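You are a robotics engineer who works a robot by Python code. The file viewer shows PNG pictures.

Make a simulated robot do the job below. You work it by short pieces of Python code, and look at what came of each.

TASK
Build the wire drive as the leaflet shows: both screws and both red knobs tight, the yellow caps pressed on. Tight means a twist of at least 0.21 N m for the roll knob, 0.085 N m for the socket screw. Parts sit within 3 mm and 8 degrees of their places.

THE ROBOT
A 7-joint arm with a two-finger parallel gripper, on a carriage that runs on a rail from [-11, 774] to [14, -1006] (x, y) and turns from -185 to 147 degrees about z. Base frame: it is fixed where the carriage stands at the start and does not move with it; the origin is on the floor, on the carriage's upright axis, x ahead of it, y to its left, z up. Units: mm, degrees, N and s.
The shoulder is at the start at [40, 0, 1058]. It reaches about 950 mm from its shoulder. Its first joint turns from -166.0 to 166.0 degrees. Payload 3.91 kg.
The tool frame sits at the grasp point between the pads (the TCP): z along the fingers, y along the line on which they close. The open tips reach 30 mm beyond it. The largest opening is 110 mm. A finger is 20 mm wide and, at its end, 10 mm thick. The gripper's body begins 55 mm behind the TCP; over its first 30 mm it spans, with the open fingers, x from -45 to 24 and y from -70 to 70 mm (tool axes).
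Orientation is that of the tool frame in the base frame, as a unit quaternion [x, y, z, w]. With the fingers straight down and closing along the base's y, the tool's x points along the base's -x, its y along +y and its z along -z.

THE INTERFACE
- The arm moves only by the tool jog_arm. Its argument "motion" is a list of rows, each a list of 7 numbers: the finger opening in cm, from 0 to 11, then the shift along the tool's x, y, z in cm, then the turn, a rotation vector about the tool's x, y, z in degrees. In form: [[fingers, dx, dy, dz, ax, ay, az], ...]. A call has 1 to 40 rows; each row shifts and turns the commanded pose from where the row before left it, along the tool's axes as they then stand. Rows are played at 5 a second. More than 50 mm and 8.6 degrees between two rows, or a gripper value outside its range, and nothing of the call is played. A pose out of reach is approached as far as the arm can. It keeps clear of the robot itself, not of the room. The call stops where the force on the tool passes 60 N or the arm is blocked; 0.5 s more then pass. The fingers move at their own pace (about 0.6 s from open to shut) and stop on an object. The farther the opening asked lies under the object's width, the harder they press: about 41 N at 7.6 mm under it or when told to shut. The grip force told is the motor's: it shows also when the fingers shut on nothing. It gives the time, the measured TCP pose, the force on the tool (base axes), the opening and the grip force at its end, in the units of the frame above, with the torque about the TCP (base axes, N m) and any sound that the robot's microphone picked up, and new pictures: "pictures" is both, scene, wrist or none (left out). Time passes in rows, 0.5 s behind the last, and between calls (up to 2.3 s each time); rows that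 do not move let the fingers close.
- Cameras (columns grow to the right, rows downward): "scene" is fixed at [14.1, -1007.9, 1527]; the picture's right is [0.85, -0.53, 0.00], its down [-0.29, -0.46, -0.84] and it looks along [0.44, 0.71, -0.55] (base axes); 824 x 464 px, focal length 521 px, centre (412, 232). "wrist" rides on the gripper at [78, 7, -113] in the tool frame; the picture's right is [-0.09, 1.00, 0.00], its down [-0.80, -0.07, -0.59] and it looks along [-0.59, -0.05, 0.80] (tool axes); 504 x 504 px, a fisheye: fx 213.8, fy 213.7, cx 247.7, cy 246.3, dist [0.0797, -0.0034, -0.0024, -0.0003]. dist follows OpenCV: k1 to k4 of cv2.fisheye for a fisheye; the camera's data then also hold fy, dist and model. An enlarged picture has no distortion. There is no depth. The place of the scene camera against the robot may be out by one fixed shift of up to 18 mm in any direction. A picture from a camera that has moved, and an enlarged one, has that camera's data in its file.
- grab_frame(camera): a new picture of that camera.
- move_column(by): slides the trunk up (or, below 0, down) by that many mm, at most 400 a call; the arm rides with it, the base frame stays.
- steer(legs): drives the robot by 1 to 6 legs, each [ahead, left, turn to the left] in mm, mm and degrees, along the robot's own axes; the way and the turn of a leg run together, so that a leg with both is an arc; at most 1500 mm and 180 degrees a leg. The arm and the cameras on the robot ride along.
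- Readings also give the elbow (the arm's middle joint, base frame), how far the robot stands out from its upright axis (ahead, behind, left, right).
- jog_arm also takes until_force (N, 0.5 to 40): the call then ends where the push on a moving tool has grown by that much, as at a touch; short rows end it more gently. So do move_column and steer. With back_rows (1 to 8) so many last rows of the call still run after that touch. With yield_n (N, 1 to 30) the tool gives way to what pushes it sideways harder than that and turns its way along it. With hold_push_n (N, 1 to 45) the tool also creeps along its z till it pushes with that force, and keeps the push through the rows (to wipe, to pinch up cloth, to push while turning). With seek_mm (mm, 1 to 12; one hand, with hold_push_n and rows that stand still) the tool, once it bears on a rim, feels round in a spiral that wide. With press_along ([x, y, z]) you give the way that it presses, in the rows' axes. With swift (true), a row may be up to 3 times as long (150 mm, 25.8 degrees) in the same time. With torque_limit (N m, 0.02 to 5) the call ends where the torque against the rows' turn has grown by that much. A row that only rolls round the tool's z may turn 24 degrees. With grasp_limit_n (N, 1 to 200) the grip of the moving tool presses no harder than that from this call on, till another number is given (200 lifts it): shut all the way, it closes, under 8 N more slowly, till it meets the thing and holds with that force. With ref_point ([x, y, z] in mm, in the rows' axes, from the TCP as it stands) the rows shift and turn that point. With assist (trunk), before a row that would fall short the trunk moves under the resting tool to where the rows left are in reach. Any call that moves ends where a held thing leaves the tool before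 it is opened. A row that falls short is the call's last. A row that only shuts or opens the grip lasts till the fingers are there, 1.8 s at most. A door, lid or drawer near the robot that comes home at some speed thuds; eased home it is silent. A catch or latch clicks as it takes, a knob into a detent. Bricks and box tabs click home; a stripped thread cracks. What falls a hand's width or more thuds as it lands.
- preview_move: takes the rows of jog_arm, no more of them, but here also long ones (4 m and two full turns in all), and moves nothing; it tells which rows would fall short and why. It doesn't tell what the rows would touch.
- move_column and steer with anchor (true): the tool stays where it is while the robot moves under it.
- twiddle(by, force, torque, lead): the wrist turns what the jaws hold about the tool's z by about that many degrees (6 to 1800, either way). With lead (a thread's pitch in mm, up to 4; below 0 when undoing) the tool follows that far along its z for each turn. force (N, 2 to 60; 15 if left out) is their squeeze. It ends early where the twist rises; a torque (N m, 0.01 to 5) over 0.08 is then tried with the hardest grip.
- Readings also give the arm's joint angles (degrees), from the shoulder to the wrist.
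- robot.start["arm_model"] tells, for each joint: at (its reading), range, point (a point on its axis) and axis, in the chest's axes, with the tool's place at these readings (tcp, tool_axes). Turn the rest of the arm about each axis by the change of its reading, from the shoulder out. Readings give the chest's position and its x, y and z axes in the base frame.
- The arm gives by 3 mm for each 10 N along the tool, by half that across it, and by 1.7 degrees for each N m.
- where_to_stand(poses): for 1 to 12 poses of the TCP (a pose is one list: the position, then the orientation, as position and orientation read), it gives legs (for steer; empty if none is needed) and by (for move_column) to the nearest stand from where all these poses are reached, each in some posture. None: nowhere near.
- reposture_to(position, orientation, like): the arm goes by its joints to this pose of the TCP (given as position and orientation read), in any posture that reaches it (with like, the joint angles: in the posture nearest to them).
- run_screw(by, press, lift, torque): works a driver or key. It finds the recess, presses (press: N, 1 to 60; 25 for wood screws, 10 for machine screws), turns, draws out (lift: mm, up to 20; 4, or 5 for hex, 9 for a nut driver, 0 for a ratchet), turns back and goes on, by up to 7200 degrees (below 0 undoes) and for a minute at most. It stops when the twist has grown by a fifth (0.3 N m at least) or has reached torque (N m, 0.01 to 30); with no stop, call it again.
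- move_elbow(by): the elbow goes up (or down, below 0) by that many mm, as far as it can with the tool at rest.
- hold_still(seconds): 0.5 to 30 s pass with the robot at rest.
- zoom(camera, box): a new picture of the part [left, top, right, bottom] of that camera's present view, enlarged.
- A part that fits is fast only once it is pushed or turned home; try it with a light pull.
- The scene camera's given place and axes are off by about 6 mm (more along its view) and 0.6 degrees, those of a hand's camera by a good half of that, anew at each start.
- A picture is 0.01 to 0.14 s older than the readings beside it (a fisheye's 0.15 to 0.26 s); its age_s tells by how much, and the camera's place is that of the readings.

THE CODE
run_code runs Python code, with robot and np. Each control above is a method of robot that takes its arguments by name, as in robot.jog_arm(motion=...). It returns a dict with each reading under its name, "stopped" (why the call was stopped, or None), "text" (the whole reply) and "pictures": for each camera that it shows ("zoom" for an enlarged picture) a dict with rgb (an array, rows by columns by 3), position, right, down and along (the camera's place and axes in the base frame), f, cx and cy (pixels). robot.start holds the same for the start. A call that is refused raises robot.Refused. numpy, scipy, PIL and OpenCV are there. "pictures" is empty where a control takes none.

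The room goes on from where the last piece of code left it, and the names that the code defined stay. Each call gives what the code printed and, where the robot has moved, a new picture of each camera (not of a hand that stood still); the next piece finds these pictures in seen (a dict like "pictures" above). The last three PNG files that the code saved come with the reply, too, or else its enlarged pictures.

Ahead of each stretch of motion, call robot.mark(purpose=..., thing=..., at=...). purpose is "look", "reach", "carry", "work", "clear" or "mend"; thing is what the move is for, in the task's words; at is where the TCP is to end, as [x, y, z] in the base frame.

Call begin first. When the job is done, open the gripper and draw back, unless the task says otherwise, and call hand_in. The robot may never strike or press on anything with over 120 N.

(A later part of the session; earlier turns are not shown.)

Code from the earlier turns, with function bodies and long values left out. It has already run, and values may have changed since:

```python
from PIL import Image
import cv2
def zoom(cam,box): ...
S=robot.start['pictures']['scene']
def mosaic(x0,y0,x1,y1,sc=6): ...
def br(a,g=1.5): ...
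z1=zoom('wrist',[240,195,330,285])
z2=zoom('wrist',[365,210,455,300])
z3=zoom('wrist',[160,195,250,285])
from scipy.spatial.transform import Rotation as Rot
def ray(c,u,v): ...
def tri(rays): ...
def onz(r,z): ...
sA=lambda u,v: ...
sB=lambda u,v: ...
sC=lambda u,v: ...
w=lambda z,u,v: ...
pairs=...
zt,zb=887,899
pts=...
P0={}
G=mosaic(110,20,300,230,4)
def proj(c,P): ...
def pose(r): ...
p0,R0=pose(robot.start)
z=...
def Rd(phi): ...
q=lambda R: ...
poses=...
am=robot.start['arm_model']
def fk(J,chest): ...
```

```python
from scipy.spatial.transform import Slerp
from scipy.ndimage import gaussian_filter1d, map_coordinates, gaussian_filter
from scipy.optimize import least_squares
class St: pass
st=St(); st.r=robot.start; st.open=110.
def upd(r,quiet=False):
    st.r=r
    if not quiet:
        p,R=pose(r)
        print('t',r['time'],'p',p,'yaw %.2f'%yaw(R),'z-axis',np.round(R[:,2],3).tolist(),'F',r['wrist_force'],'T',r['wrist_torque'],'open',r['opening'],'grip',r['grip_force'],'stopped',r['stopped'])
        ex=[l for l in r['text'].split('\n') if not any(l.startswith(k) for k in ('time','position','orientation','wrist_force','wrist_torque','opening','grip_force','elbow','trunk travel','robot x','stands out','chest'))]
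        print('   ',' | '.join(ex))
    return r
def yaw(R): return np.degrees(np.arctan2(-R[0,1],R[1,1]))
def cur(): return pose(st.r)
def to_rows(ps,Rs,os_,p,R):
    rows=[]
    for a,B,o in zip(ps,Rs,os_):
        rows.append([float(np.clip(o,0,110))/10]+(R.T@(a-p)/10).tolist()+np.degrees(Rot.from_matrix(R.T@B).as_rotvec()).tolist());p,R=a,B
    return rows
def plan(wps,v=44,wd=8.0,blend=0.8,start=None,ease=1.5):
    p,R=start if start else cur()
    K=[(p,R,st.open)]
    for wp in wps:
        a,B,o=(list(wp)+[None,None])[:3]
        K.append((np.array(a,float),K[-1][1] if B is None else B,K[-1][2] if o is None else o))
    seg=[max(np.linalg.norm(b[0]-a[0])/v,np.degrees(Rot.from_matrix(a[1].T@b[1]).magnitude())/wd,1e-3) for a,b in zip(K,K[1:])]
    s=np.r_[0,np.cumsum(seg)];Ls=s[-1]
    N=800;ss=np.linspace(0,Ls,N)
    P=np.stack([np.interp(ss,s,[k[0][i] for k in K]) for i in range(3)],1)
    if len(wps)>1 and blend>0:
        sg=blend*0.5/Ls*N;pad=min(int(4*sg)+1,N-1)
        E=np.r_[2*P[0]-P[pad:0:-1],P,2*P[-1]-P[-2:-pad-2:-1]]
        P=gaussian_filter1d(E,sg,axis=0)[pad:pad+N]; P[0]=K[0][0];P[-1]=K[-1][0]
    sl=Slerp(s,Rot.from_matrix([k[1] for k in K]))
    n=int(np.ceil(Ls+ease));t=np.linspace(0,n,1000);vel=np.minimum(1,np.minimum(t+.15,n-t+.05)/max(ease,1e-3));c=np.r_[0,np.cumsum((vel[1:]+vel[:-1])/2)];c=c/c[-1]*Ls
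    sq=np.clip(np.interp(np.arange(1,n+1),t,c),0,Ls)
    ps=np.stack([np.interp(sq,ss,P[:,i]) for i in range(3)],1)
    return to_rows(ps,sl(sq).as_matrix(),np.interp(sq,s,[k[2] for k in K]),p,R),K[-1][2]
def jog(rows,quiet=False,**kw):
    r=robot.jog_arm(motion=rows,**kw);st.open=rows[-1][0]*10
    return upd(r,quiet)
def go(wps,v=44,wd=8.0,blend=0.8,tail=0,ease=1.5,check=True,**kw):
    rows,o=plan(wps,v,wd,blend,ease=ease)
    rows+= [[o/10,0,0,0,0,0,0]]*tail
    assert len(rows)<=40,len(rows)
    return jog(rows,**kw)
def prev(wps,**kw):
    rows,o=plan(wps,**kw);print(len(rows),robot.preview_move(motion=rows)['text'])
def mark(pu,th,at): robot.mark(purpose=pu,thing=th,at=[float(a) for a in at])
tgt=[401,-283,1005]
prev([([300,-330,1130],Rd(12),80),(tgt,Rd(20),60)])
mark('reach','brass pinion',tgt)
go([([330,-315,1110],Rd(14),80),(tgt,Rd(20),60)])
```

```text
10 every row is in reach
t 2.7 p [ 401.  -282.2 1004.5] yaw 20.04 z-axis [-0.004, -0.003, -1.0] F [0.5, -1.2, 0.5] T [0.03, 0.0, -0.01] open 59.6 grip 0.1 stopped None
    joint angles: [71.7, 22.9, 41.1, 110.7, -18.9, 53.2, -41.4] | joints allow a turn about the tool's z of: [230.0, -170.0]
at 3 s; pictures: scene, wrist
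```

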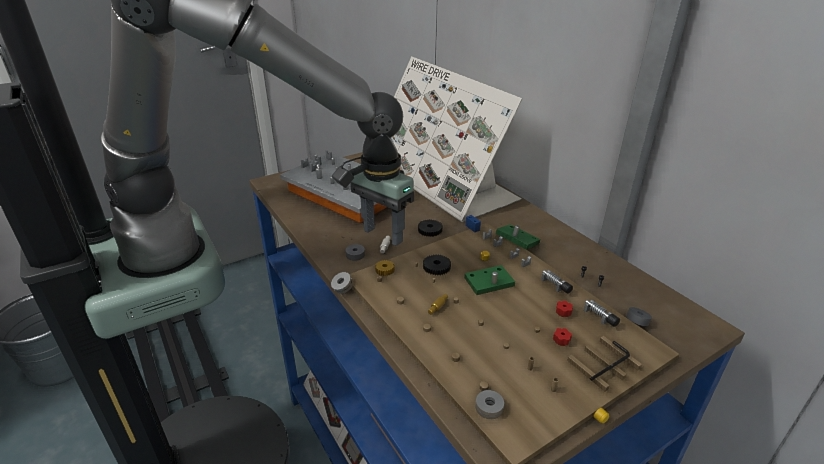

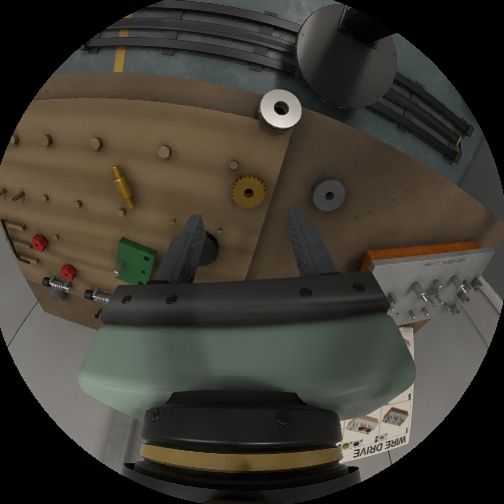

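```python
def show(z,name,g=1.5,sc=2):
    a=br(z['rgb'] if isinstance(z,dict) else z,g)
    Image.fromarray(a).resize((int(a.shape[1]*sc),int(a.shape[0]*sc)),Image.BICUBIC).save(name)
for z in (z1,z2,z3): z['tp']=(p0,R0)
def wz(cx,cy,h=42):
    z=zoom('wrist',[cx-h,cy-h,cx+h,cy+h]);z['tp']=cur();return z
def sz(cx,cy):
    return zoom('scene',[cx-68.67,cy-38.67,cx+68.67,cy+38.67])
h1a=wz(246,185,58);h1b=wz(430,285,50);h1c=wz(135,180,50)
p,R=cur();print(R.T@(h1a['position']-p),R.T@h1a['right'],R.T@h1a['along'])
show(h1a,'a.png');show(h1b,'b.png');show(h1c,'c.png')
```

```text
[  79.43    7.25 -113.97] [-0.09  1.    0.  ] [-0.59 -0.05  0.8 ]
at 3 s; pictures: a.png, b.png, c.png
```

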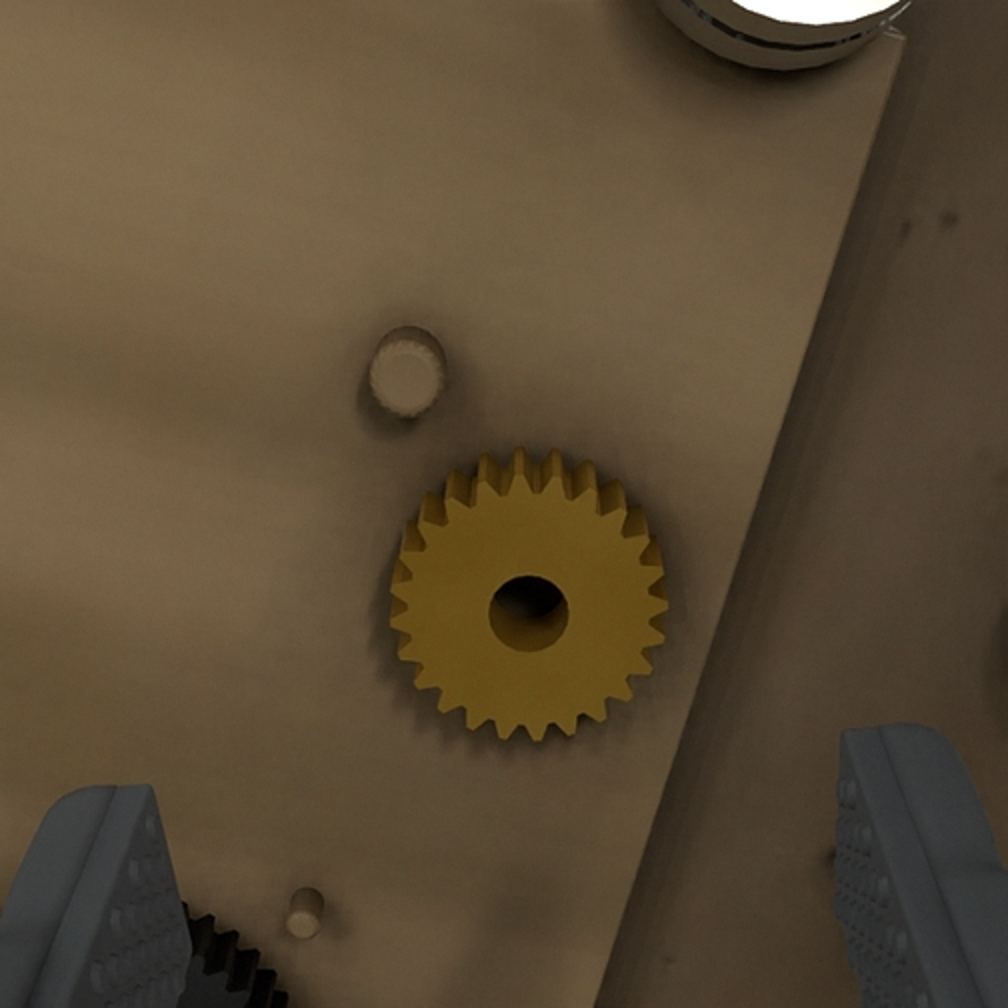

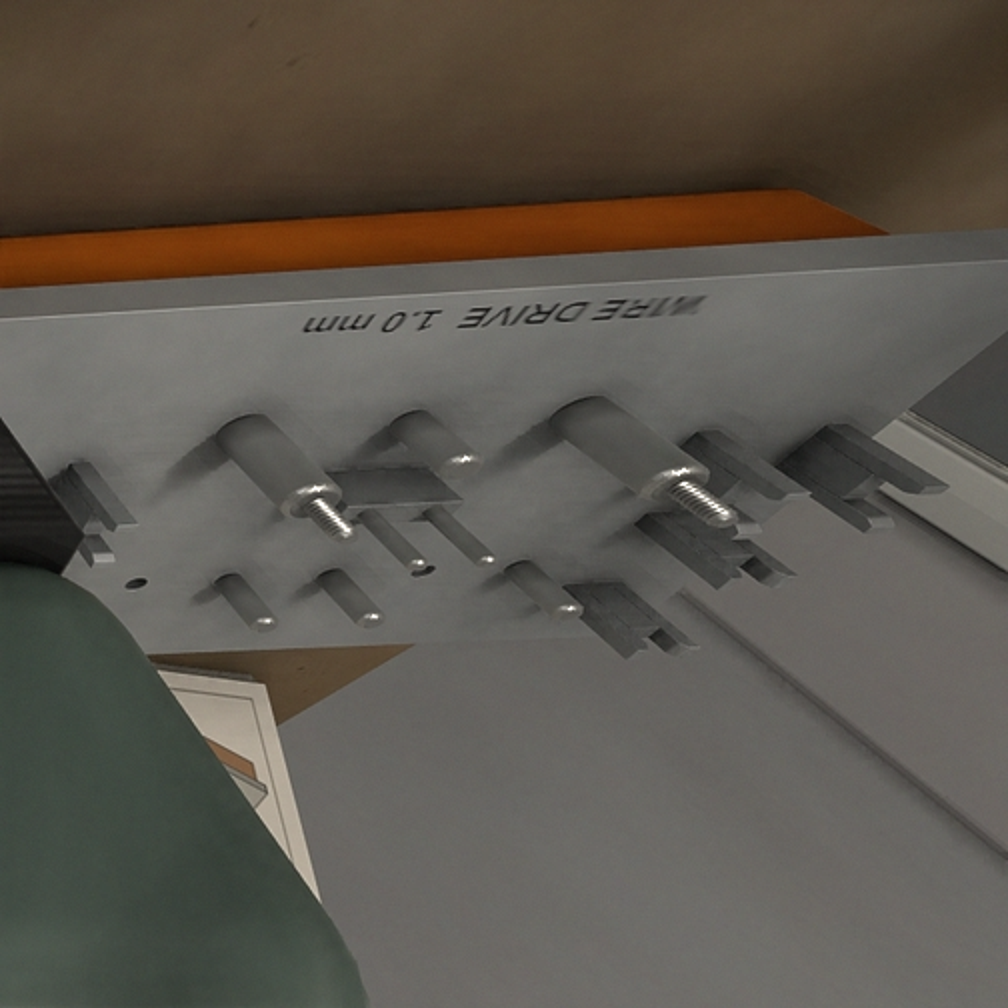

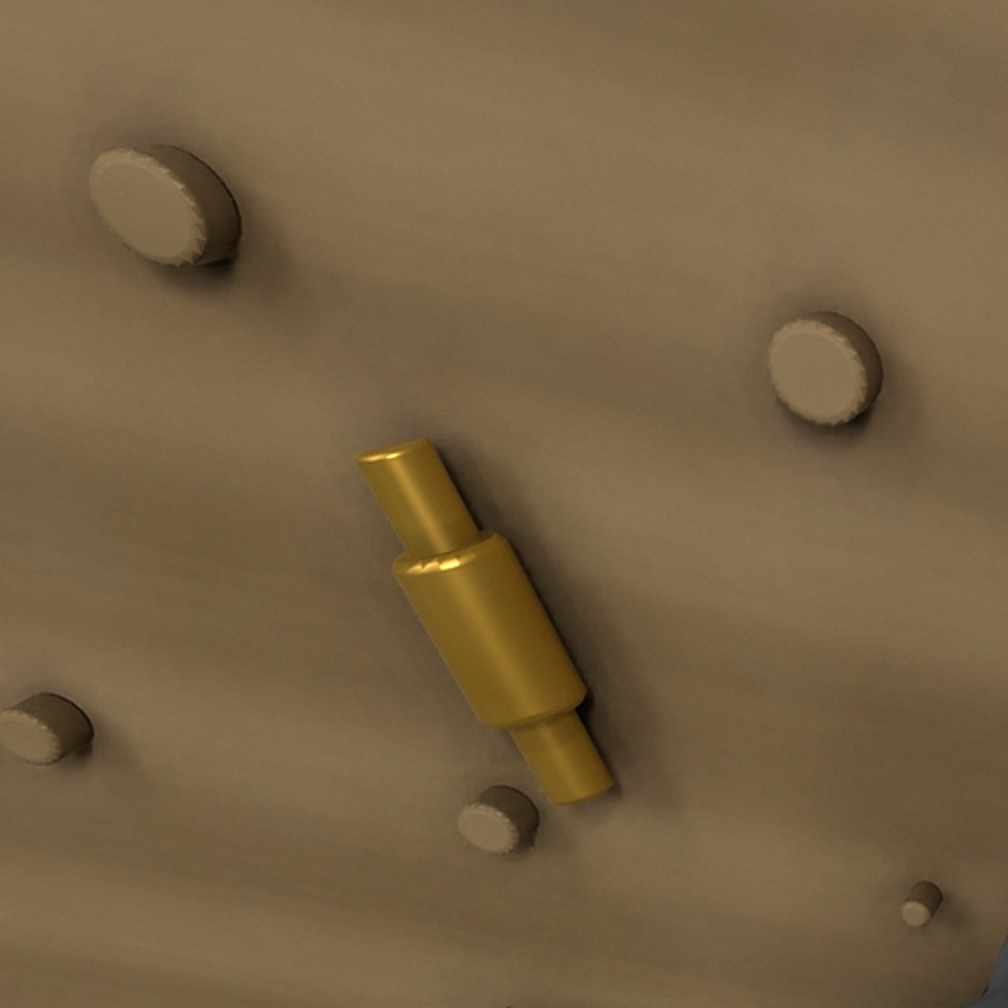

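```python
def camR(c):
    M=np.stack([c['right'],c['down'],c['along']],1);U,_,Vt=np.linalg.svd(M);return U@Vt
def rv(M): return np.degrees(Rot.from_matrix(M).as_rotvec())
Xc=R0.T@camR(z1);xc=R0.T@(z1['position']-p0)
Rc=camR(h1a)@Xc.T;pc=h1a['position']-Rc@xc
print('tool by cam',pc,rv(Rc@Rd(20).T));print('tool by reading',p,rv(R@Rd(20).T))
a,b,_=fk(st.r['joint angles'],np.array(st.r['chest position']));print('fk',a,rv(b@Rd(20).T),st.r['chest position'],st.r['orientation'])
print(robot.grab_frame(camera='wrist')['text'])
g=robot.grab_frame(camera='wrist')['pictures']['wrist'];print(g['position'],h1a['position'],seen['wrist']['position'])
print(st.r['text'])
```

```text
tool by cam [ 399.59 -281.43 1004.39] [-0.19  0.14  0.02]
tool by reading [ 401.  -282.2 1004.5] [-0.15  0.21  0.04]
fk [ 402.06 -283.02 1005.02] [-0.17  0.14  0.08] [0.7, -0.4, 1058.4] [-0.174, 0.985, -0.001, -0.002]
taken
[ 324.3 -302.3 1118.8] [ 324.3 -302.3 1118.8] [ 324.3 -302.3 1118.8]
time: 2.7
position: [401.0, -282.2, 1004.5]
orientation: [-0.174, 0.985, -0.001, -0.002]
wrist_force: [0.5, -1.2, 0.5]
wrist_torque: [0.03, 0.0, -0.01]
opening: 59.6
grip_force: 0.1
joint angles: [71.7, 22.9, 41.1, 110.7, -18.9, 53.2, -41.4]
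elbow: [116.7, -159.0, 1393.9]
joints allow a turn about the tool's z of: [230.0, -170.0]
trunk travel left (down, up): [-503.0, 87.0]
robot x, y, heading: [-1.6, 2.2, -0.1]
stands out: [458.0, 209.0, 986.0, 1217.0]
chest position: [0.7, -0.4, 1058.4]
chest axes: [[1.0, 0.0, -0.0002], [0.0, 1.0, 0.0], [0.0002, 0.0, 1.0]]
at 3 s; pictures: none, as the robot has not moved
```

```python
def Rv(v): return Rot.from_rotvec(np.radians(v)).as_matrix()
views={}   # id -> dict(tp, cam)
obs=[]     # (view, zoomcam, name, u, v, sigma_px)
fobs=[]    # finger obs (zoomcam, side, xsign, opening,u,v)
def addv(i,z): views[i]=dict(tp=z['tp'],cp=np.array(z['position']),cR=camR(z))
def ob(i,z,name,u,v,s=1.0,sc=2): obs.append((i,(z['f'],z['cx'],z['cy']),name,(u+.5)/sc-.5,(v+.5)/sc-.5,s))
def obS(name,r,s=0.25):
    u,v=proj(S,r[0]+r[1]*1000)[0];obs.append(('S',(S['f'],S['cx'],S['cy']),name,u,v,s))
def fob(z,side,xs,op,u,v): fobs.append(((z['f'],z['cx'],z['cy']),side,xs,op,(u+.5)/2-.5,(v+.5)/2-.5))
addv(0,z1);addv(1,h1a)
for n,a,b,c in [('pinion',sB(389,363),(z1,719,586),(h1a,528.5,613.5)),('pegA',sB(483,563),(z1,311,529),(h1c,818,372)),('pegB',sB(643,725),(z3,863,561),(h1c,146,207)),
  ('pegC',sB(357,436),(z1,624,498),(h1a,407,378)),('pegD',sB(817,564),(z1,123,806),(h1c,486,830)),('pegE',sB(965,697),(z3,766,827),(h1c,27,736)),
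  ('pegF',sB(579,349),(z1,617,763),(h1a,303,923)),('pegG',sB(684,443),(z1,387,786),(h1c,915,913)),
  ('holeR',sA(878,336),(z2,289,648),(h1b,136,583)),('holeL',sA(643,245),(z2,533,583),(h1b,423,570)),('speck',sB(37,185),(z2,57,272),None),('boardc',None,None,None),
  ('gear2',sB(702,344),(z1,526,876),None),('tube1',sC(430,621),(z3,320,905),None),('tube2',sC(575,748),(z3,139,921),None),('cornerFL',sA(91,312),(z2,872,262),None),
  ('studR',sA(675,316),(z2,348,585),(h1b,346,533)),('studL',sA(434,219),(z2,630,506),(h1b,727,520))]:
    if n in('speck','boardc'): continue
    obS(n,a);ob(0,b[0],n,*b[1:])
    if c: ob(1,c[0],n,*c[1:])
fob(z1,1,1,110,853,137);fob(z1,1,-1,110,823,383);fob(z3,-1,1,110,178,263);fob(z3,-1,-1,110,251,478)
fob(h1a,1,1,60,843,733);fob(h1a,1,-1,60,836,902);fob(h1a,-1,1,60,150,787);fob(h1a,-1,-1,60,191,958)
XR0=Xc.copy();xt0=np.array([78.,7,-113]);SR0=camR(S)
cal=dict(XR=XR0,xt=xt0)
def pin(k,R_,p_,X):
    c=R_.T@(X-p_);return np.array([k[1]+k[0]*c[0]/c[2],k[2]+k[0]*c[1]/c[2]])
def BA(extra=None,verbose=True):
    names=sorted({o[2] for o in obs});ids=list(views)
    X0=[]
    for n in names:
        rs=[]
        for i,k,nn,u,v,s in obs:
            if nn==n:
                Rr,pp=(SR0,S['position']) if i=='S' else (views[i]['cR'],views[i]['cp'])
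                d=Rr@[(u-k[1])/k[0],(v-k[2])/k[0],1];rs.append((pp,d/np.linalg.norm(d)))
        X0.append(tri(rs)[0] if len(rs)>1 else onz(rs[0],940))
    nv=len(ids)
    def un(x):
        XR=XR0@Rv(x[0:3]);xt=xt0+x[3:6];SR=SR0@Rv(x[6:9]);sp=S['position']+x[9:12]
        T={i:(views[i]['tp'][0]+x[18+6*j:21+6*j],Rv(x[21+6*j:24+6*j])@views[i]['tp'][1]) for j,i in enumerate(ids)}
        return XR,xt,SR,sp,T,dict(zip(names,x[18+6*nv:].reshape(-1,3)))
    def f(x,parts=False):
        XR,xt,SR,sp,T,X=un(x);r=[];ro=[]
        for i,k,n,u,v,s in obs:
            Rr,pp=(SR,sp) if i=='S' else (T[i][1]@XR,T[i][0]+T[i][1]@xt)
            ro.append((pin(k,Rr,pp,X[n])-[u,v])/s)
        rf=[(pin(k,XR,xt,np.array([xs*(10+x[12]),sd*(op/2+x[13]),30+x[14]]))-[u,v])/2 for k,sd,xs,op,u,v in fobs]
        if parts: return ro,rf
        r=ro+rf+[x[0:3]/.4,x[3:6]/3,x[6:9]/.6,x[9:12]/12,x[12:15]/[.7,.5,.7],x[15:18]/.4]
        for j,i in enumerate(ids):
            r+=[x[18+6*j:21+6*j]/.5,x[21+6*j:24+6*j]/.1,(T[i][0]+T[i][1]@(xt0+x[15:18])-views[i]['cp'])/.8,rv(T[i][1]@XR0@views[i]['cR'].T)/.12]
        if extra: r+=extra(X)
        return np.concatenate([np.atleast_1d(a) for a in r])
    s=least_squares(f,np.r_[np.zeros(18+6*nv),np.ravel(X0)],loss='soft_l1',f_scale=2)
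    XR,xt,SR,sp,T,X=un(s.x);cal.update(XR=XR,xt=xt,SR=SR,sp=sp,T=T,X=X,xn=xt0+s.x[15:18])
    if verbose:
        sd=np.sqrt(np.diag(np.linalg.pinv(s.jac.T@s.jac)))
        print('he',s.x[:6],'+-',sd[:6],'scene',s.x[6:12],'fing',s.x[12:15],s.x[15:18],'cost',s.cost)
        for j,i in enumerate(ids): print(' view',i,s.x[18+6*j:24+6*j],'cam res',T[i][0]+T[i][1]@cal['xn']-views[i]['cp'])
        ro,rf=f(s.x,True);print(' big:',[(o[0],o[2],np.round(e,1).tolist()) for o,e in zip(obs,ro) if np.abs(e).max()>2]);print(' fing',np.round(rf,1).tolist())
    return X
X=BA()
for k,v in X.items(): print(k,v)
```

```text
he [-0.09 -0.19 -0.09  9.49  2.97 -8.67] +- [0.15 0.15 0.14 1.39 0.61 2.33] scene [ 0.12  0.08 -0.46 -2.79  5.52 -5.71] fing [0.21 4.13 0.25] [ 0.21 -0.12 -0.29] cost 46.65024410174527
 view 0 [ 0.07 -0.36  0.34  0.03 -0.01 -0.04] cam res [ 0.11  0.63 -0.54]
 view 1 [-0.42  0.04  0.11 -0.03 -0.03  0.03] cam res [ 0.8   0.14 -0.61]
 big: [(0, 'studL', [0.2, 2.5])]
 fing [[0.9, 0.4], [0.9, -1.2], [-1.2, 0.1], [-0.7, 1.7], [-2.7, -0.0], [-2.1, 0.9], [2.7, -0.5], [2.4, -1.8]]
cornerFL [348.03 161.78 931.86]
gear2 [ 493.52 -323.28  911.03]
holeL [494.58 116.73 934.41]
holeR [525.55  31.87 934.44]
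pegA [ 377.66 -377.03  906.6 ]
pegB [ 380.02 -461.7   907.27]
pegC [ 375.58 -302.33  906.01]
pegD [ 463.97 -429.47  906.69]
pegE [ 465.91 -498.93  906.71]
pegF [ 460.03 -299.86  906.33]
pegG [ 461.98 -359.65  906.56]
pinion [ 399.85 -279.57  911.21]
studL [421.96  87.85 971.95]
studR [452.93   3.61 971.06]
tube1 [ 470.04 -618.44  921.76]
tube2 [ 471.58 -668.48  922.01]
at 3 s; pictures: none, as the robot has not moved
```

```python
print(h1a['f'],h1a['cx'],h1a['cy'])
for k,sd,xs,op,u,v in fobs: print(sd,xs,op,round((u-k[1])/k[0],4),round((v-k[2])/k[0],4))
fa=wz(196,228,25);fb=wz(298,222,25)
Image.fromarray(np.hstack([br(fa['rgb'],2.5),br(fb['rgb'],2.5)])).resize((2016,1008),Image.BICUBIC).save('a.png')
fs=sz(385,215);show(fs,'b.png',2)
```

```text
832.5 259.5 516.8
1 1 110 0.3386 -0.1933
1 -1 110 0.3254 -0.0851
-1 1 110 -0.3568 -0.1387
-1 -1 110 -0.3244 -0.0434
1 1 60 0.1943 -0.1808
1 -1 60 0.1901 -0.0793
-1 1 60 -0.2219 -0.1484
-1 -1 60 -0.1973 -0.0457
at 3 s; pictures: b.png
```

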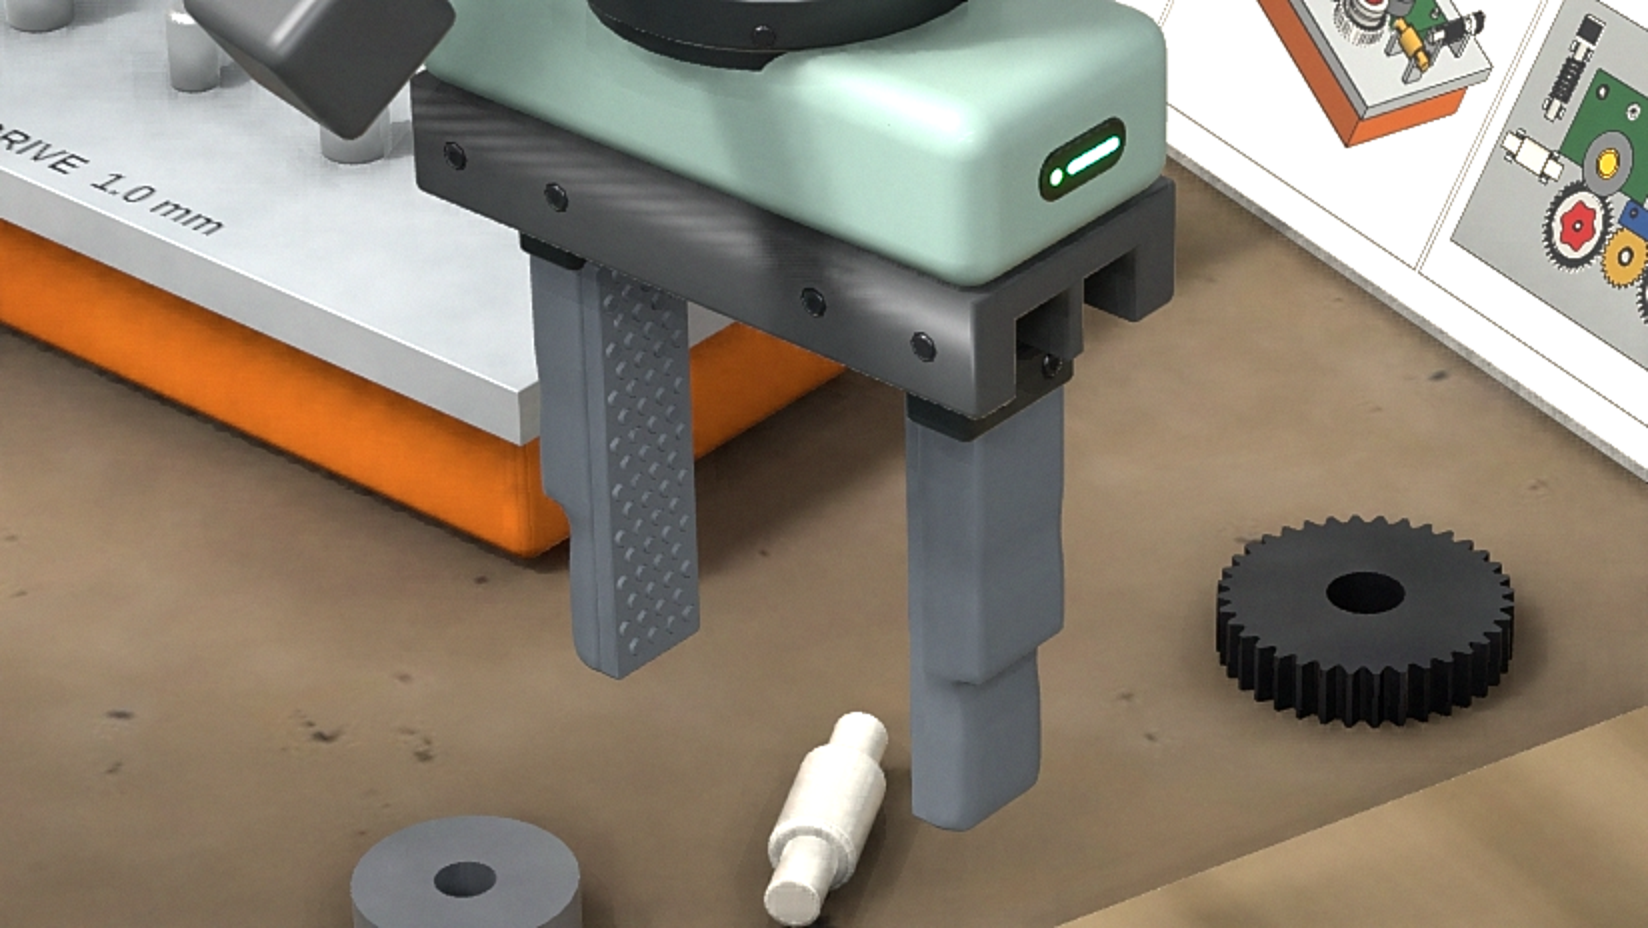

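```python
def cs(z):  # corrected scene camera
    c=dict(z);c['position']=cal['sp'];c['right'],c['down'],c['along']=cal['SR'].T;return c
c=cs(fs)
for zz in (974.5,):
    a=onz(ray(c,310,339),zz);b=onz(ray(c,456.5,407.5),zz);d=onz(ray(c,349,315),zz)
    print(R.T@(a-p),R.T@(b-p),R.T@(d-p))
Image.fromarray(np.hstack([br(fa['rgb'],2.5),br(fb['rgb'],2.5)])).resize((1512,756),Image.BICUBIC).save('a.png')
print(fa['f'],fa['cx'],fa['cy'],fb['f'],fb['cx'],fb['cy'],fa['age_s'])
```

```text
[ 4.64 39.9  29.97] [  4.91 -21.68  30.05] [-13.86  39.7   29.89]
1880.2 722.8 420.4 1880.2 -207.0 476.0 0.185
at 3 s; pictures: a.png
```

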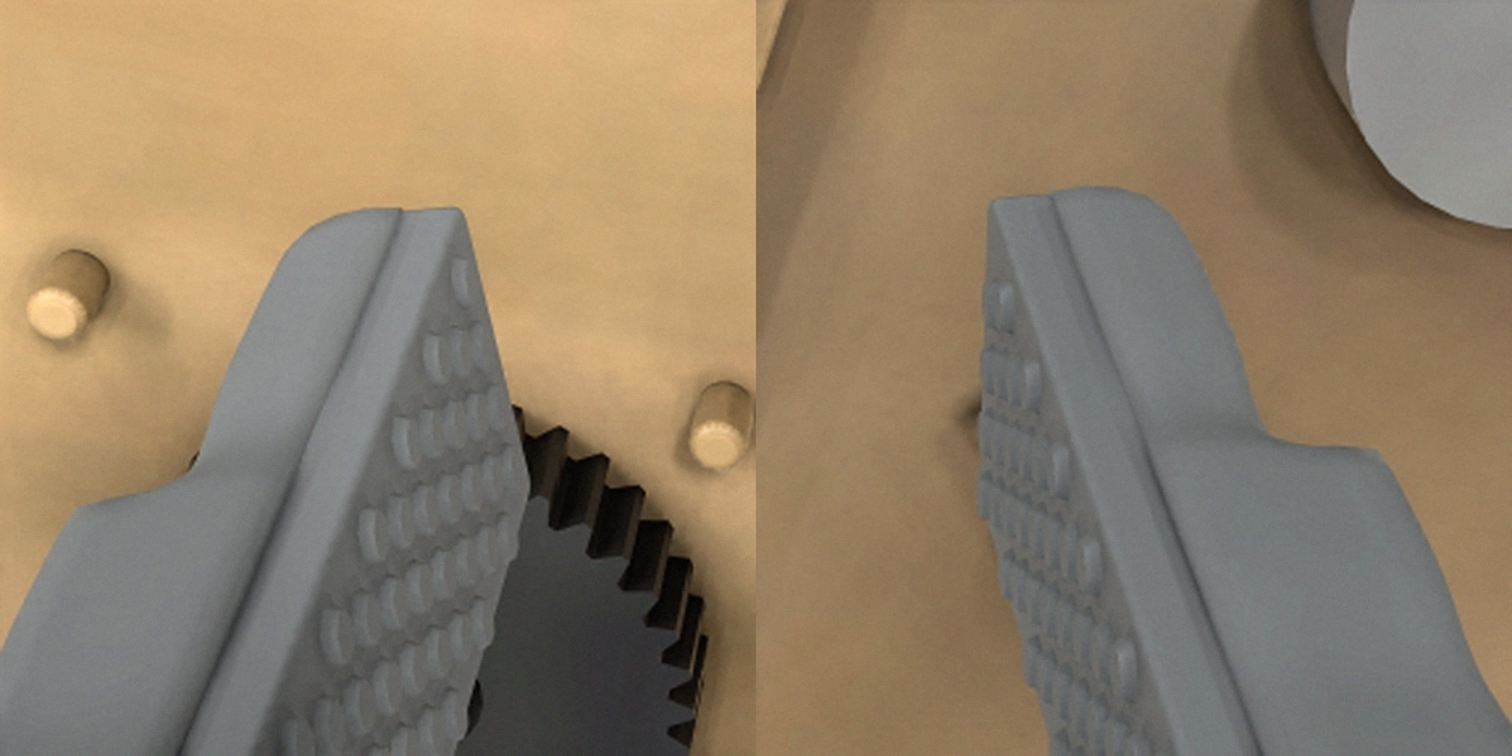

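```python
upd(robot.hold_still(seconds=0.5))
fa2=wz(196,228,25);fb2=wz(298,222,25)
print(fa2['position'],fa['position'],fa2['along'].tolist(),fa['along'].tolist())
Image.fromarray(np.hstack([br(fa2['rgb'],2.5),br(fb2['rgb'],2.5)])).resize((1512,756),Image.BICUBIC).save('a.png')
```

```text
t 3.2 p [ 399.8 -283.4 1004.9] yaw 20.04 z-axis [-0.004, -0.003, -1.0] F [0.5, -0.2, 0.3] T [0.0, 0.0, 0.01] open 59.6 grip 0.2 stopped None
    mean force: [-0.02, 0.07, 0.12] | joint angles: [71.8, 22.9, 41.1, 110.7, -18.9, 53.2, -41.5]
[ 324.5 -304.4 1118.2] [ 324.3 -302.3 1118.8] [0.5717, 0.1521, -0.8062] [0.5712, 0.1518, -0.8067]
at 3 s; pictures: scene, wrist, a.png
```

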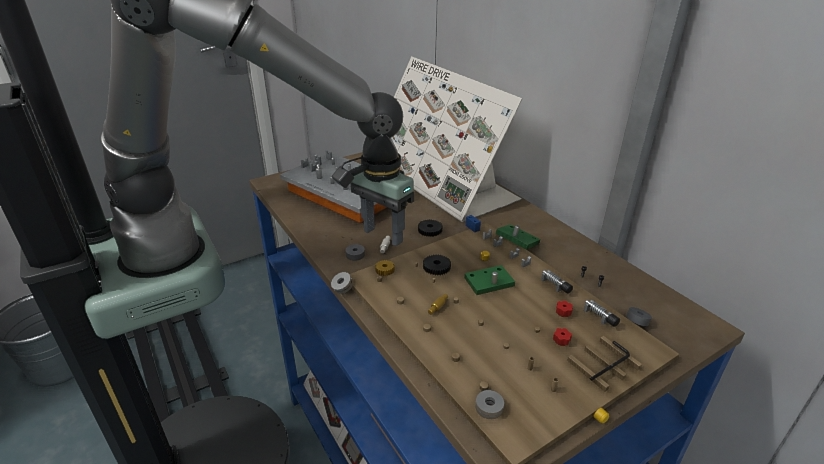

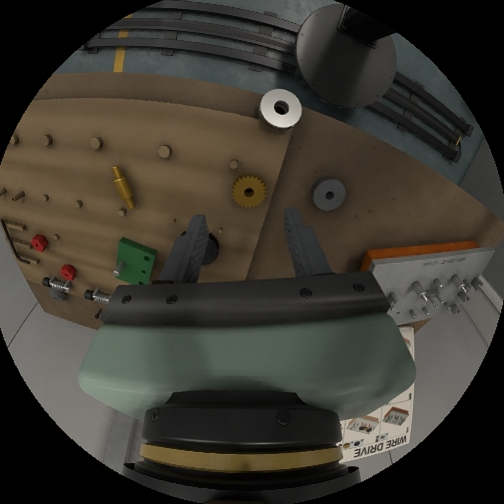

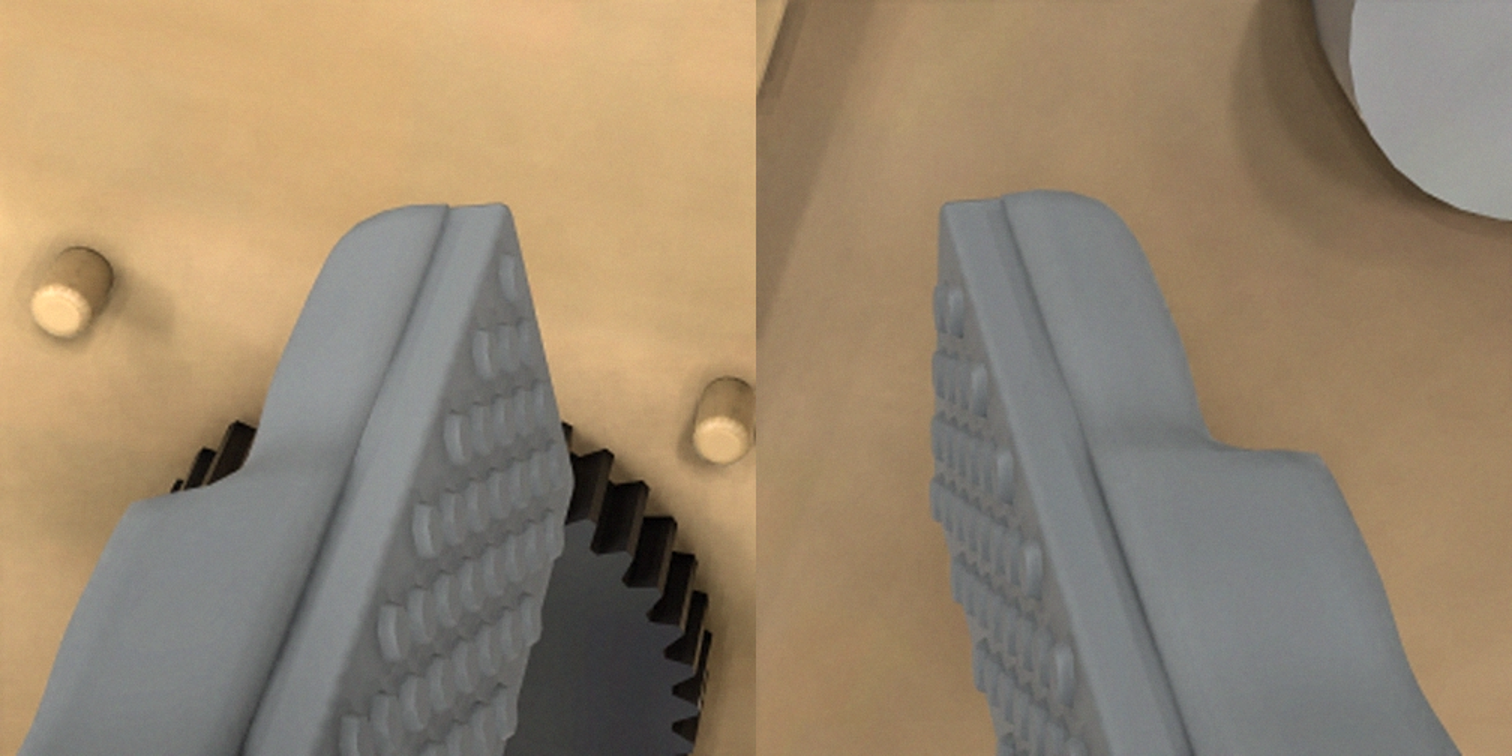

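```python
def track(za,zb,u,v,h=14,sr=12):
    A=cv2.cvtColor(za['rgb'],cv2.COLOR_RGB2GRAY).astype(np.float32);B=cv2.cvtColor(zb['rgb'],cv2.COLOR_RGB2GRAY).astype(np.float32)
    T=cv2.getRectSubPix(A,(2*h+1,2*h+1),(u,v));I=cv2.getRectSubPix(B,(2*(h+sr)+1,)*2,(u,v))
    m=cv2.matchTemplate(I,T,cv2.TM_CCOEFF_NORMED);j,i=np.unravel_index(m.argmax(),m.shape)
    dx=.5*(m[j,i-1]-m[j,i+1])/(m[j,i-1]-2*m[j,i]+m[j,i+1]);dy=.5*(m[j-1,i]-m[j+1,i])/(m[j-1,i]-2*m[j,i]+m[j+1,i])
    return u+i+dx-sr,v+j+dy-sr
n1a=wz(246,185,58);n1b=wz(430,285,50);n1c=wz(135,180,50)
mp={(o['f'],o['cx'],o['cy']):(o,n) for o,n in((h1a,n1a),(h1b,n1b),(h1c,n1c))}
for j,o in enumerate(obs):
    if o[0]==1:
        a,b=mp[o[1]];u,v=track(a,b,o[3],o[4]);obs[j]=(1,(b['f'],b['cx'],b['cy']),o[2],u,v,o[5])
addv(1,n1a)
del fobs[4:]
for z,sd,xs,u,v in((fa2,-1,1,508,206),(fa2,-1,-1,573,487),(fb2,1,1,186,204)): fob(z,sd,xs,60,u/1.5*2,v/1.5*2)
X=BA()
for k,v in X.items(): print(k,v)
```

```text
he [ 0.03 -0.11 -0.12  3.66  2.12  0.34] +- [0.14 0.14 0.12 0.62 0.45 1.07] scene [  0.04  -0.03  -0.44   3.47   5.57 -13.82] fing [-0.41  0.16 -0.06] [ 0.08 -0.29 -0.15] cost 14.776686458006122
 view 0 [-0.06 -0.22  0.33  0.    0.    0.  ] cam res [ 0.15  0.58 -0.67]
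 view 1 [ 0.   -0.23 -0.07  0.01 -0.04 -0.01] cam res [-0.03  0.6   0.04]
 big: [(0, 'studL', [0.2, 2.3])]
 fing [[-0.2, 0.3], [-0.1, -1.2], [-0.5, -0.4], [-0.0, 1.4], [0.1, -0.5], [0.2, -0.0], [0.1, 0.5]]
cornerFL [351.02 160.8  923.24]
gear2 [ 497.35 -323.03  901.86]
holeL [497.3  116.03 925.49]
holeR [528.64  31.6  925.29]
pegA [ 381.6 -376.9  897.7]
pegB [ 384.21 -461.47  898.32]
pegC [ 379.52 -302.32  897.12]
pegD [ 468.08 -429.13  897.56]
pegE [ 470.2  -498.46  897.49]
pegF [ 463.87 -299.65  897.21]
pegG [ 465.95 -359.37  897.43]
pinion [ 403.68 -279.56  902.3 ]
studL [425.01  87.07 963.12]
studR [456.04   3.06 962.08]
tube1 [ 474.71 -617.81  912.31]
tube2 [ 476.41 -667.81  912.48]
at 3 s; pictures: 051_zoom.png, 052_zoom.png, 053_zoom.png
```

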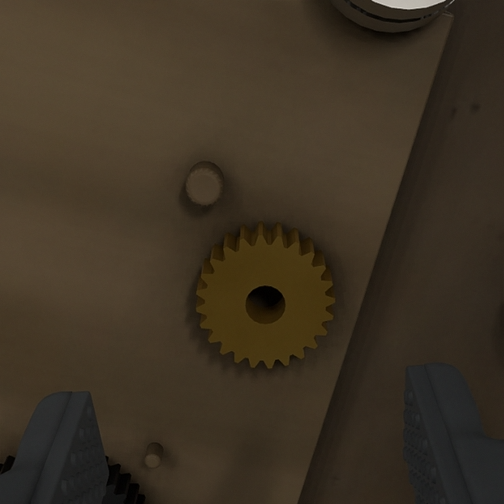

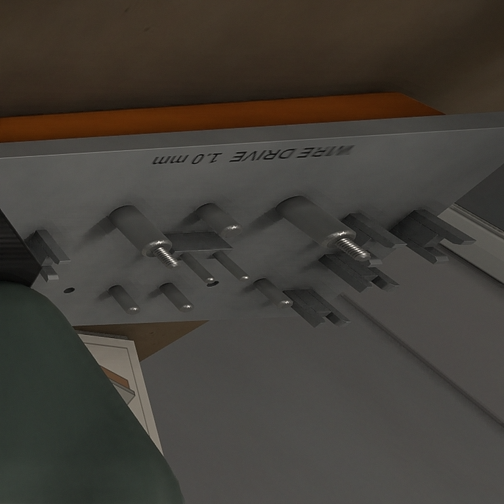

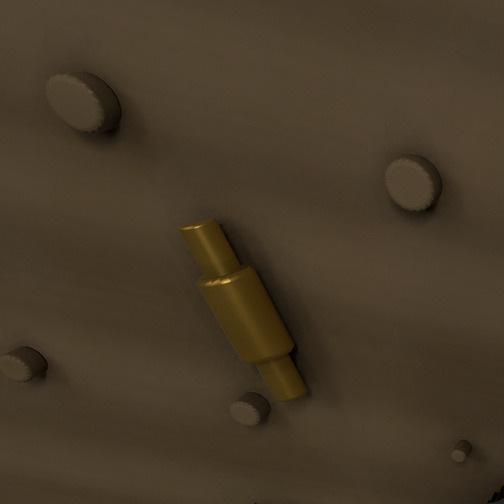

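```python
st.E=(cal['T'][1][0].copy(),cal['T'][1][1].copy());st.var=0.15;st.hist=[]
def cur(): return st.E
def upd(r,quiet=False,pred=None):
    st.r=r
    g=robot.grab_frame(camera='wrist')['pictures']['wrist'];st.g=g
    p,R=pose(r);Rc=camR(g)@XR0.T
    Rm=Rv(rv(R@Rc.T)*0.35)@Rc
    pm=(p+g['position']-Rm@cal['xn'])/2
    if pred is not None and np.linalg.norm(pred[0]-pm)<2.0:
        v=st.var+pred[1];k=v/(v+0.28);pe=pred[0]+k*(pm-pred[0]);st.var=v*(1-k)
    else: pe=pm;st.var=0.28
    st.E=(pe,Rm);st.hist.append((r['time'],pm,Rm,r['joint angles'],r['chest position'],None if pred is None else pred[0]))
    if not quiet:
        print('t',r['time'],'p',pe,'(meas-pred %s)'%(None if pred is None else pm-pred[0]),'yaw %.2f'%yaw(Rm),'z-axis',np.round(Rm[:,2],3).tolist(),'F',r['wrist_force'],'T',r['wrist_torque'],'open',r['opening'],'grip',r['grip_force'],'stopped',r['stopped'])
        ex=[l for l in r['text'].split('\n') if not any(l.startswith(k) for k in ('time','position','orientation','wrist_force','wrist_torque','opening','grip_force','elbow','trunk travel','robot x','stands out','chest'))]
        print('   ',' | '.join(ex))
    return r
def jog(rows,quiet=False,**kw):
    p,R=cur();p=p.copy();L_=0
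    for r_ in rows:
        d=10*np.array(r_[1:4]);L_+=np.linalg.norm(d)+2*np.linalg.norm(r_[4:7]);p=p+R@d;R=R@Rv(r_[4:7])
    r=robot.jog_arm(motion=[[float(a) for a in r_] for r_ in rows],**kw);st.open=rows[-1][0]*10
    ok=r['stopped'] is None and not any(k in kw for k in('hold_push_n','yield_n','ref_point'))
    return upd(r,quiet,(p,0.02+(0.003*L_)**2) if ok else None)
def cw(z,E=None):
    p,R=E if E else cur();c=dict(z);c['raw']=z;c['position']=p+R@cal['xt'];c['right'],c['down'],c['along']=(R@cal['XR']).T;c['E']=(p,R);return c
def fish(P):
    p,R=cur();c=(R@cal['XR']).T@(np.array(P,float)-p-R@cal['xt']);g=st.g
    r=np.hypot(c[0],c[1]);th=np.arctan2(r,c[2]);d=th*(1+sum(k*th**(2*i+2) for i,k in enumerate(g['dist'])))
    return g['cx']+g['f']*d*c[0]/r,g['cy']+g['fy']*d*c[1]/r
def look(P,h=40):
    u,v=fish(P);u=np.clip(u,h,504-h);v=np.clip(v,h,504-h)
    z=zoom('wrist',[u-h,v-h,u+h,v+h]);z['tp']=cur();return cw(z)
def looks(P):
    c=cs(S);u,v=proj(c,np.array(P,float))[0];return cs(sz(np.clip(u,69,755),np.clip(v,39,425)))
def T2W(x): p,R=cur();return p+R@np.array(x,float)
def W2T(x): p,R=cur();return R.T@(np.array(x,float)-p)
def basis(n):
    n=np.array(n,float);n/=np.linalg.norm(n);a=np.array([1.,0,0]) if abs(n[0])<.9 else np.array([0,1.,0]);a=a-n*(a@n);a/=np.linalg.norm(a);return a,np.cross(n,a)
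def circ(C,r,n=(0,0,1),ang=None):
    a,b=basis(n);t=np.radians(np.arange(0,360,4) if ang is None else ang);return np.array(C)+r*(np.outer(np.cos(t),a)+np.outer(np.sin(t),b))
def draw(c,name,curves=(),pts=(),g=1.6,sc=2,crop=None,gam=1.0):
    a=np.clip(255*(c['rgb']/255.*g)**gam,0,255).astype(np.uint8);a=cv2.resize(a,None,fx=sc,fy=sc,interpolation=cv2.INTER_CUBIC)
    for cu in curves:
        for u,v in (proj(c,cu)+.5)*sc-.5:
            if abs(u)<1e4 and abs(v)<1e4: cv2.circle(a,(int(round(u*16)),int(round(v*16))),14,(0,255,255),-1,cv2.LINE_AA,4)
    for P in pts:
        u,v=(proj(c,P)[0]+.5)*sc-.5;cv2.drawMarker(a,(int(round(u)),int(round(v))),(255,0,255),cv2.MARKER_CROSS,12,1)
    if crop: a=a[crop[1]:crop[3],crop[0]:crop[2]]
    if name: Image.fromarray(a).save(name)
    return a
def px(c,u,v,sc=2): return ray(c,(u+.5)/sc-.5,(v+.5)/sc-.5)
def edges(c,P,Q,sr=5,sig=0.8):
    # P model points, Q points displaced along the curve; returns edge px, normals, strength
    if 'sm' not in c: c['sm']=[gaussian_filter(np.sqrt(c['rgb'][...,k].astype(float)+4),sig) for k in range(3)]
    a=proj(c,P);t=proj(c,Q)-a;t/=np.linalg.norm(t,axis=1)[:,None];n=np.stack([t[:,1],-t[:,0]],1)
    s=np.arange(-sr,sr+.01,.25);G=0
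    for im in c['sm']:
        I=sum(map_coordinates(im,[a[:,1,None]+n[:,1,None]*s+o*t[:,1,None],a[:,0,None]+n[:,0,None]*s+o*t[:,0,None]],order=1,mode='nearest') for o in(-1,0,1))
        G=G+gaussian_filter1d(I,2,axis=1,order=1)**2
    G=np.sqrt(G);j=(G*np.exp(-.5*(s/sr/1.1)**2)).argmax(1);j=np.clip(j,1,len(s)-2);i=np.arange(len(j))
    den=G[i,j-1]-2*G[i,j]+G[i,j+1];off=np.clip(np.where(den<-1e-9,.5*(G[i,j-1]-G[i,j+1])/np.minimum(den,-1e-9),0),-1,1)
    H_,W_=c['rgb'].shape[:2];ins=(a[:,0]>3)&(a[:,0]<W_-4)&(a[:,1]>3)&(a[:,1]<H_-4)
    return a+n*(s[j]+.25*off)[:,None],n,G[i,j]*ins
def fitm(model,x0,srs=(8,4,2.5),prior=None,verbose=True):
    # model(x)-> list of (cam,P,Q)
    x=np.array(x0,float)
    for sr in srs:
        Es=[edges(c,P,Q,sr) for c,P,Q in model(x)]
        ws=[np.minimum(1,e[2]/max(np.percentile(e[2],60),1e-6)) for e in Es]
        def f(x):
            r=[w_*((proj(c,P)-e[0])*e[1]).sum(1) for (c,P,Q),e,w_ in zip(model(x),Es,ws)]
            if prior is not None: r.append((x-x0)/np.array(prior))
            return np.concatenate(r)
        s=least_squares(f,x,loss='cauchy',f_scale=max(.5,sr/5));x=s.x
    if verbose: print('fit',x,'med res %.2f'%np.median(np.abs(s.fun)),'out %.2f'%np.mean(np.abs(s.fun)>1))
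    return x
def cm(c,C,r,n=(0,0,1),ang=None):
    ang=np.arange(0,360,4.) if ang is None else np.array(ang,float);return (c,circ(C,r,n,ang),circ(C,r,n,ang+1))
def fitc(cams,C,r,n=(0,0,1),ang=None,fz=False,fr=True,srs=(8,4,2.5)):
    x=fitm(lambda x:[cm(c,x[:3],x[3],n,ang) for c in cams],np.r_[C,r],srs,prior=[50,50,50 if fz else 1e-3,5 if fr else 1e-3]);return x[:3],x[3]
st.g=robot.grab_frame(camera='wrist')['pictures']['wrist']
c=look([403.7,-279.6,900]);s_=looks([403.7,-279.6,900])
C,r=fitc([c,s_],[403.7,-279.6,902.3],5.3,fz=True)
draw(c,'a.png',[circ(C,r),circ(C,18.75),circ(C-[0,0,12],18.75)]);draw(s_,'b.png',[circ(C,r),circ(C,18.75),circ(C-[0,0,12],18.75)],crop=(500,250,1150,700))
```

```text
fit [ 403.66 -279.65  902.35    5.37] med res 0.12 out 0.00
at 3 s; pictures: a.png, b.png
```

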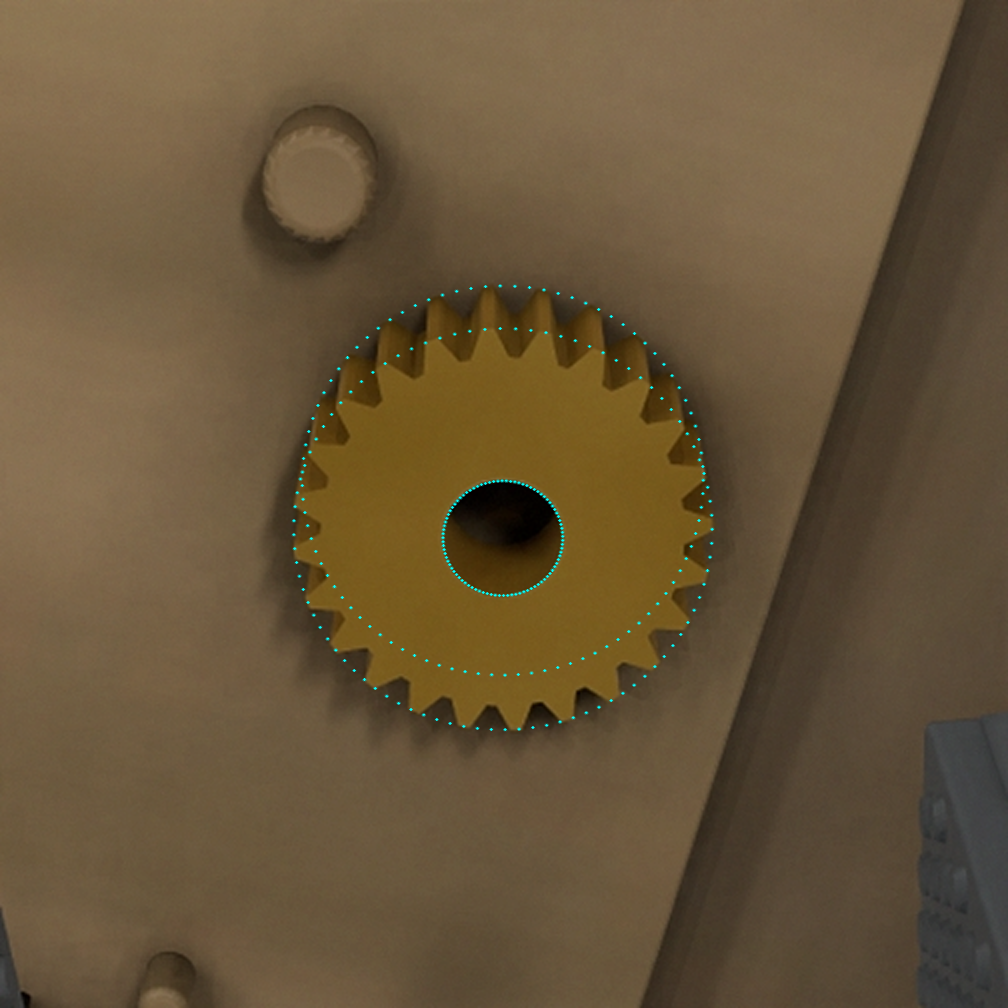

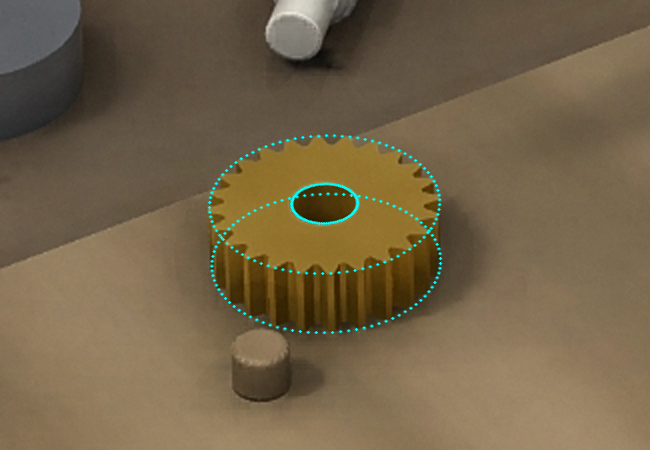

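```python
zb=890.3
def grip(n=1,**kw): return jog([[0,0,0,0,0,0,0]]*n,**kw)
def goc(wps,**kw):  # move, then shut, in one call
    rows,o=plan(wps,kw.pop('v',30),8.0);return jog(rows+[[o/10,0,0,0,0,0,0],[0,0,0,0,0,0,0],[0,0,0,0,0,0,0]],**kw)
tgt=[403.66,-279.65,zb+32.7]
mark('reach','brass pinion',tgt)
goc([(tgt,Rd(20),48)])
c=look(T2W([0,0,21]));draw(c,'a.png',[circ(C,r)])
```

```text
t 5.3 p [ 403.47 -279.6   923.03] (meas-pred [-0.43  0.11  0.06]) yaw 20.02 z-axis [0.0, 0.004, -1.0] F [-0.4, 0.2, 0.6] T [0.03, -0.02, 0.02] open 33.4 grip 41.2 stopped None
    mean force: [0.04, 0.08, -0.11] | joint angles: [67.1, 31.1, 36.5, 114.5, -26.6, 43.1, -34.7] | joints allow a turn about the tool's z of: [280.0, -170.0]
at 5 s; pictures: scene, wrist, a.png
```

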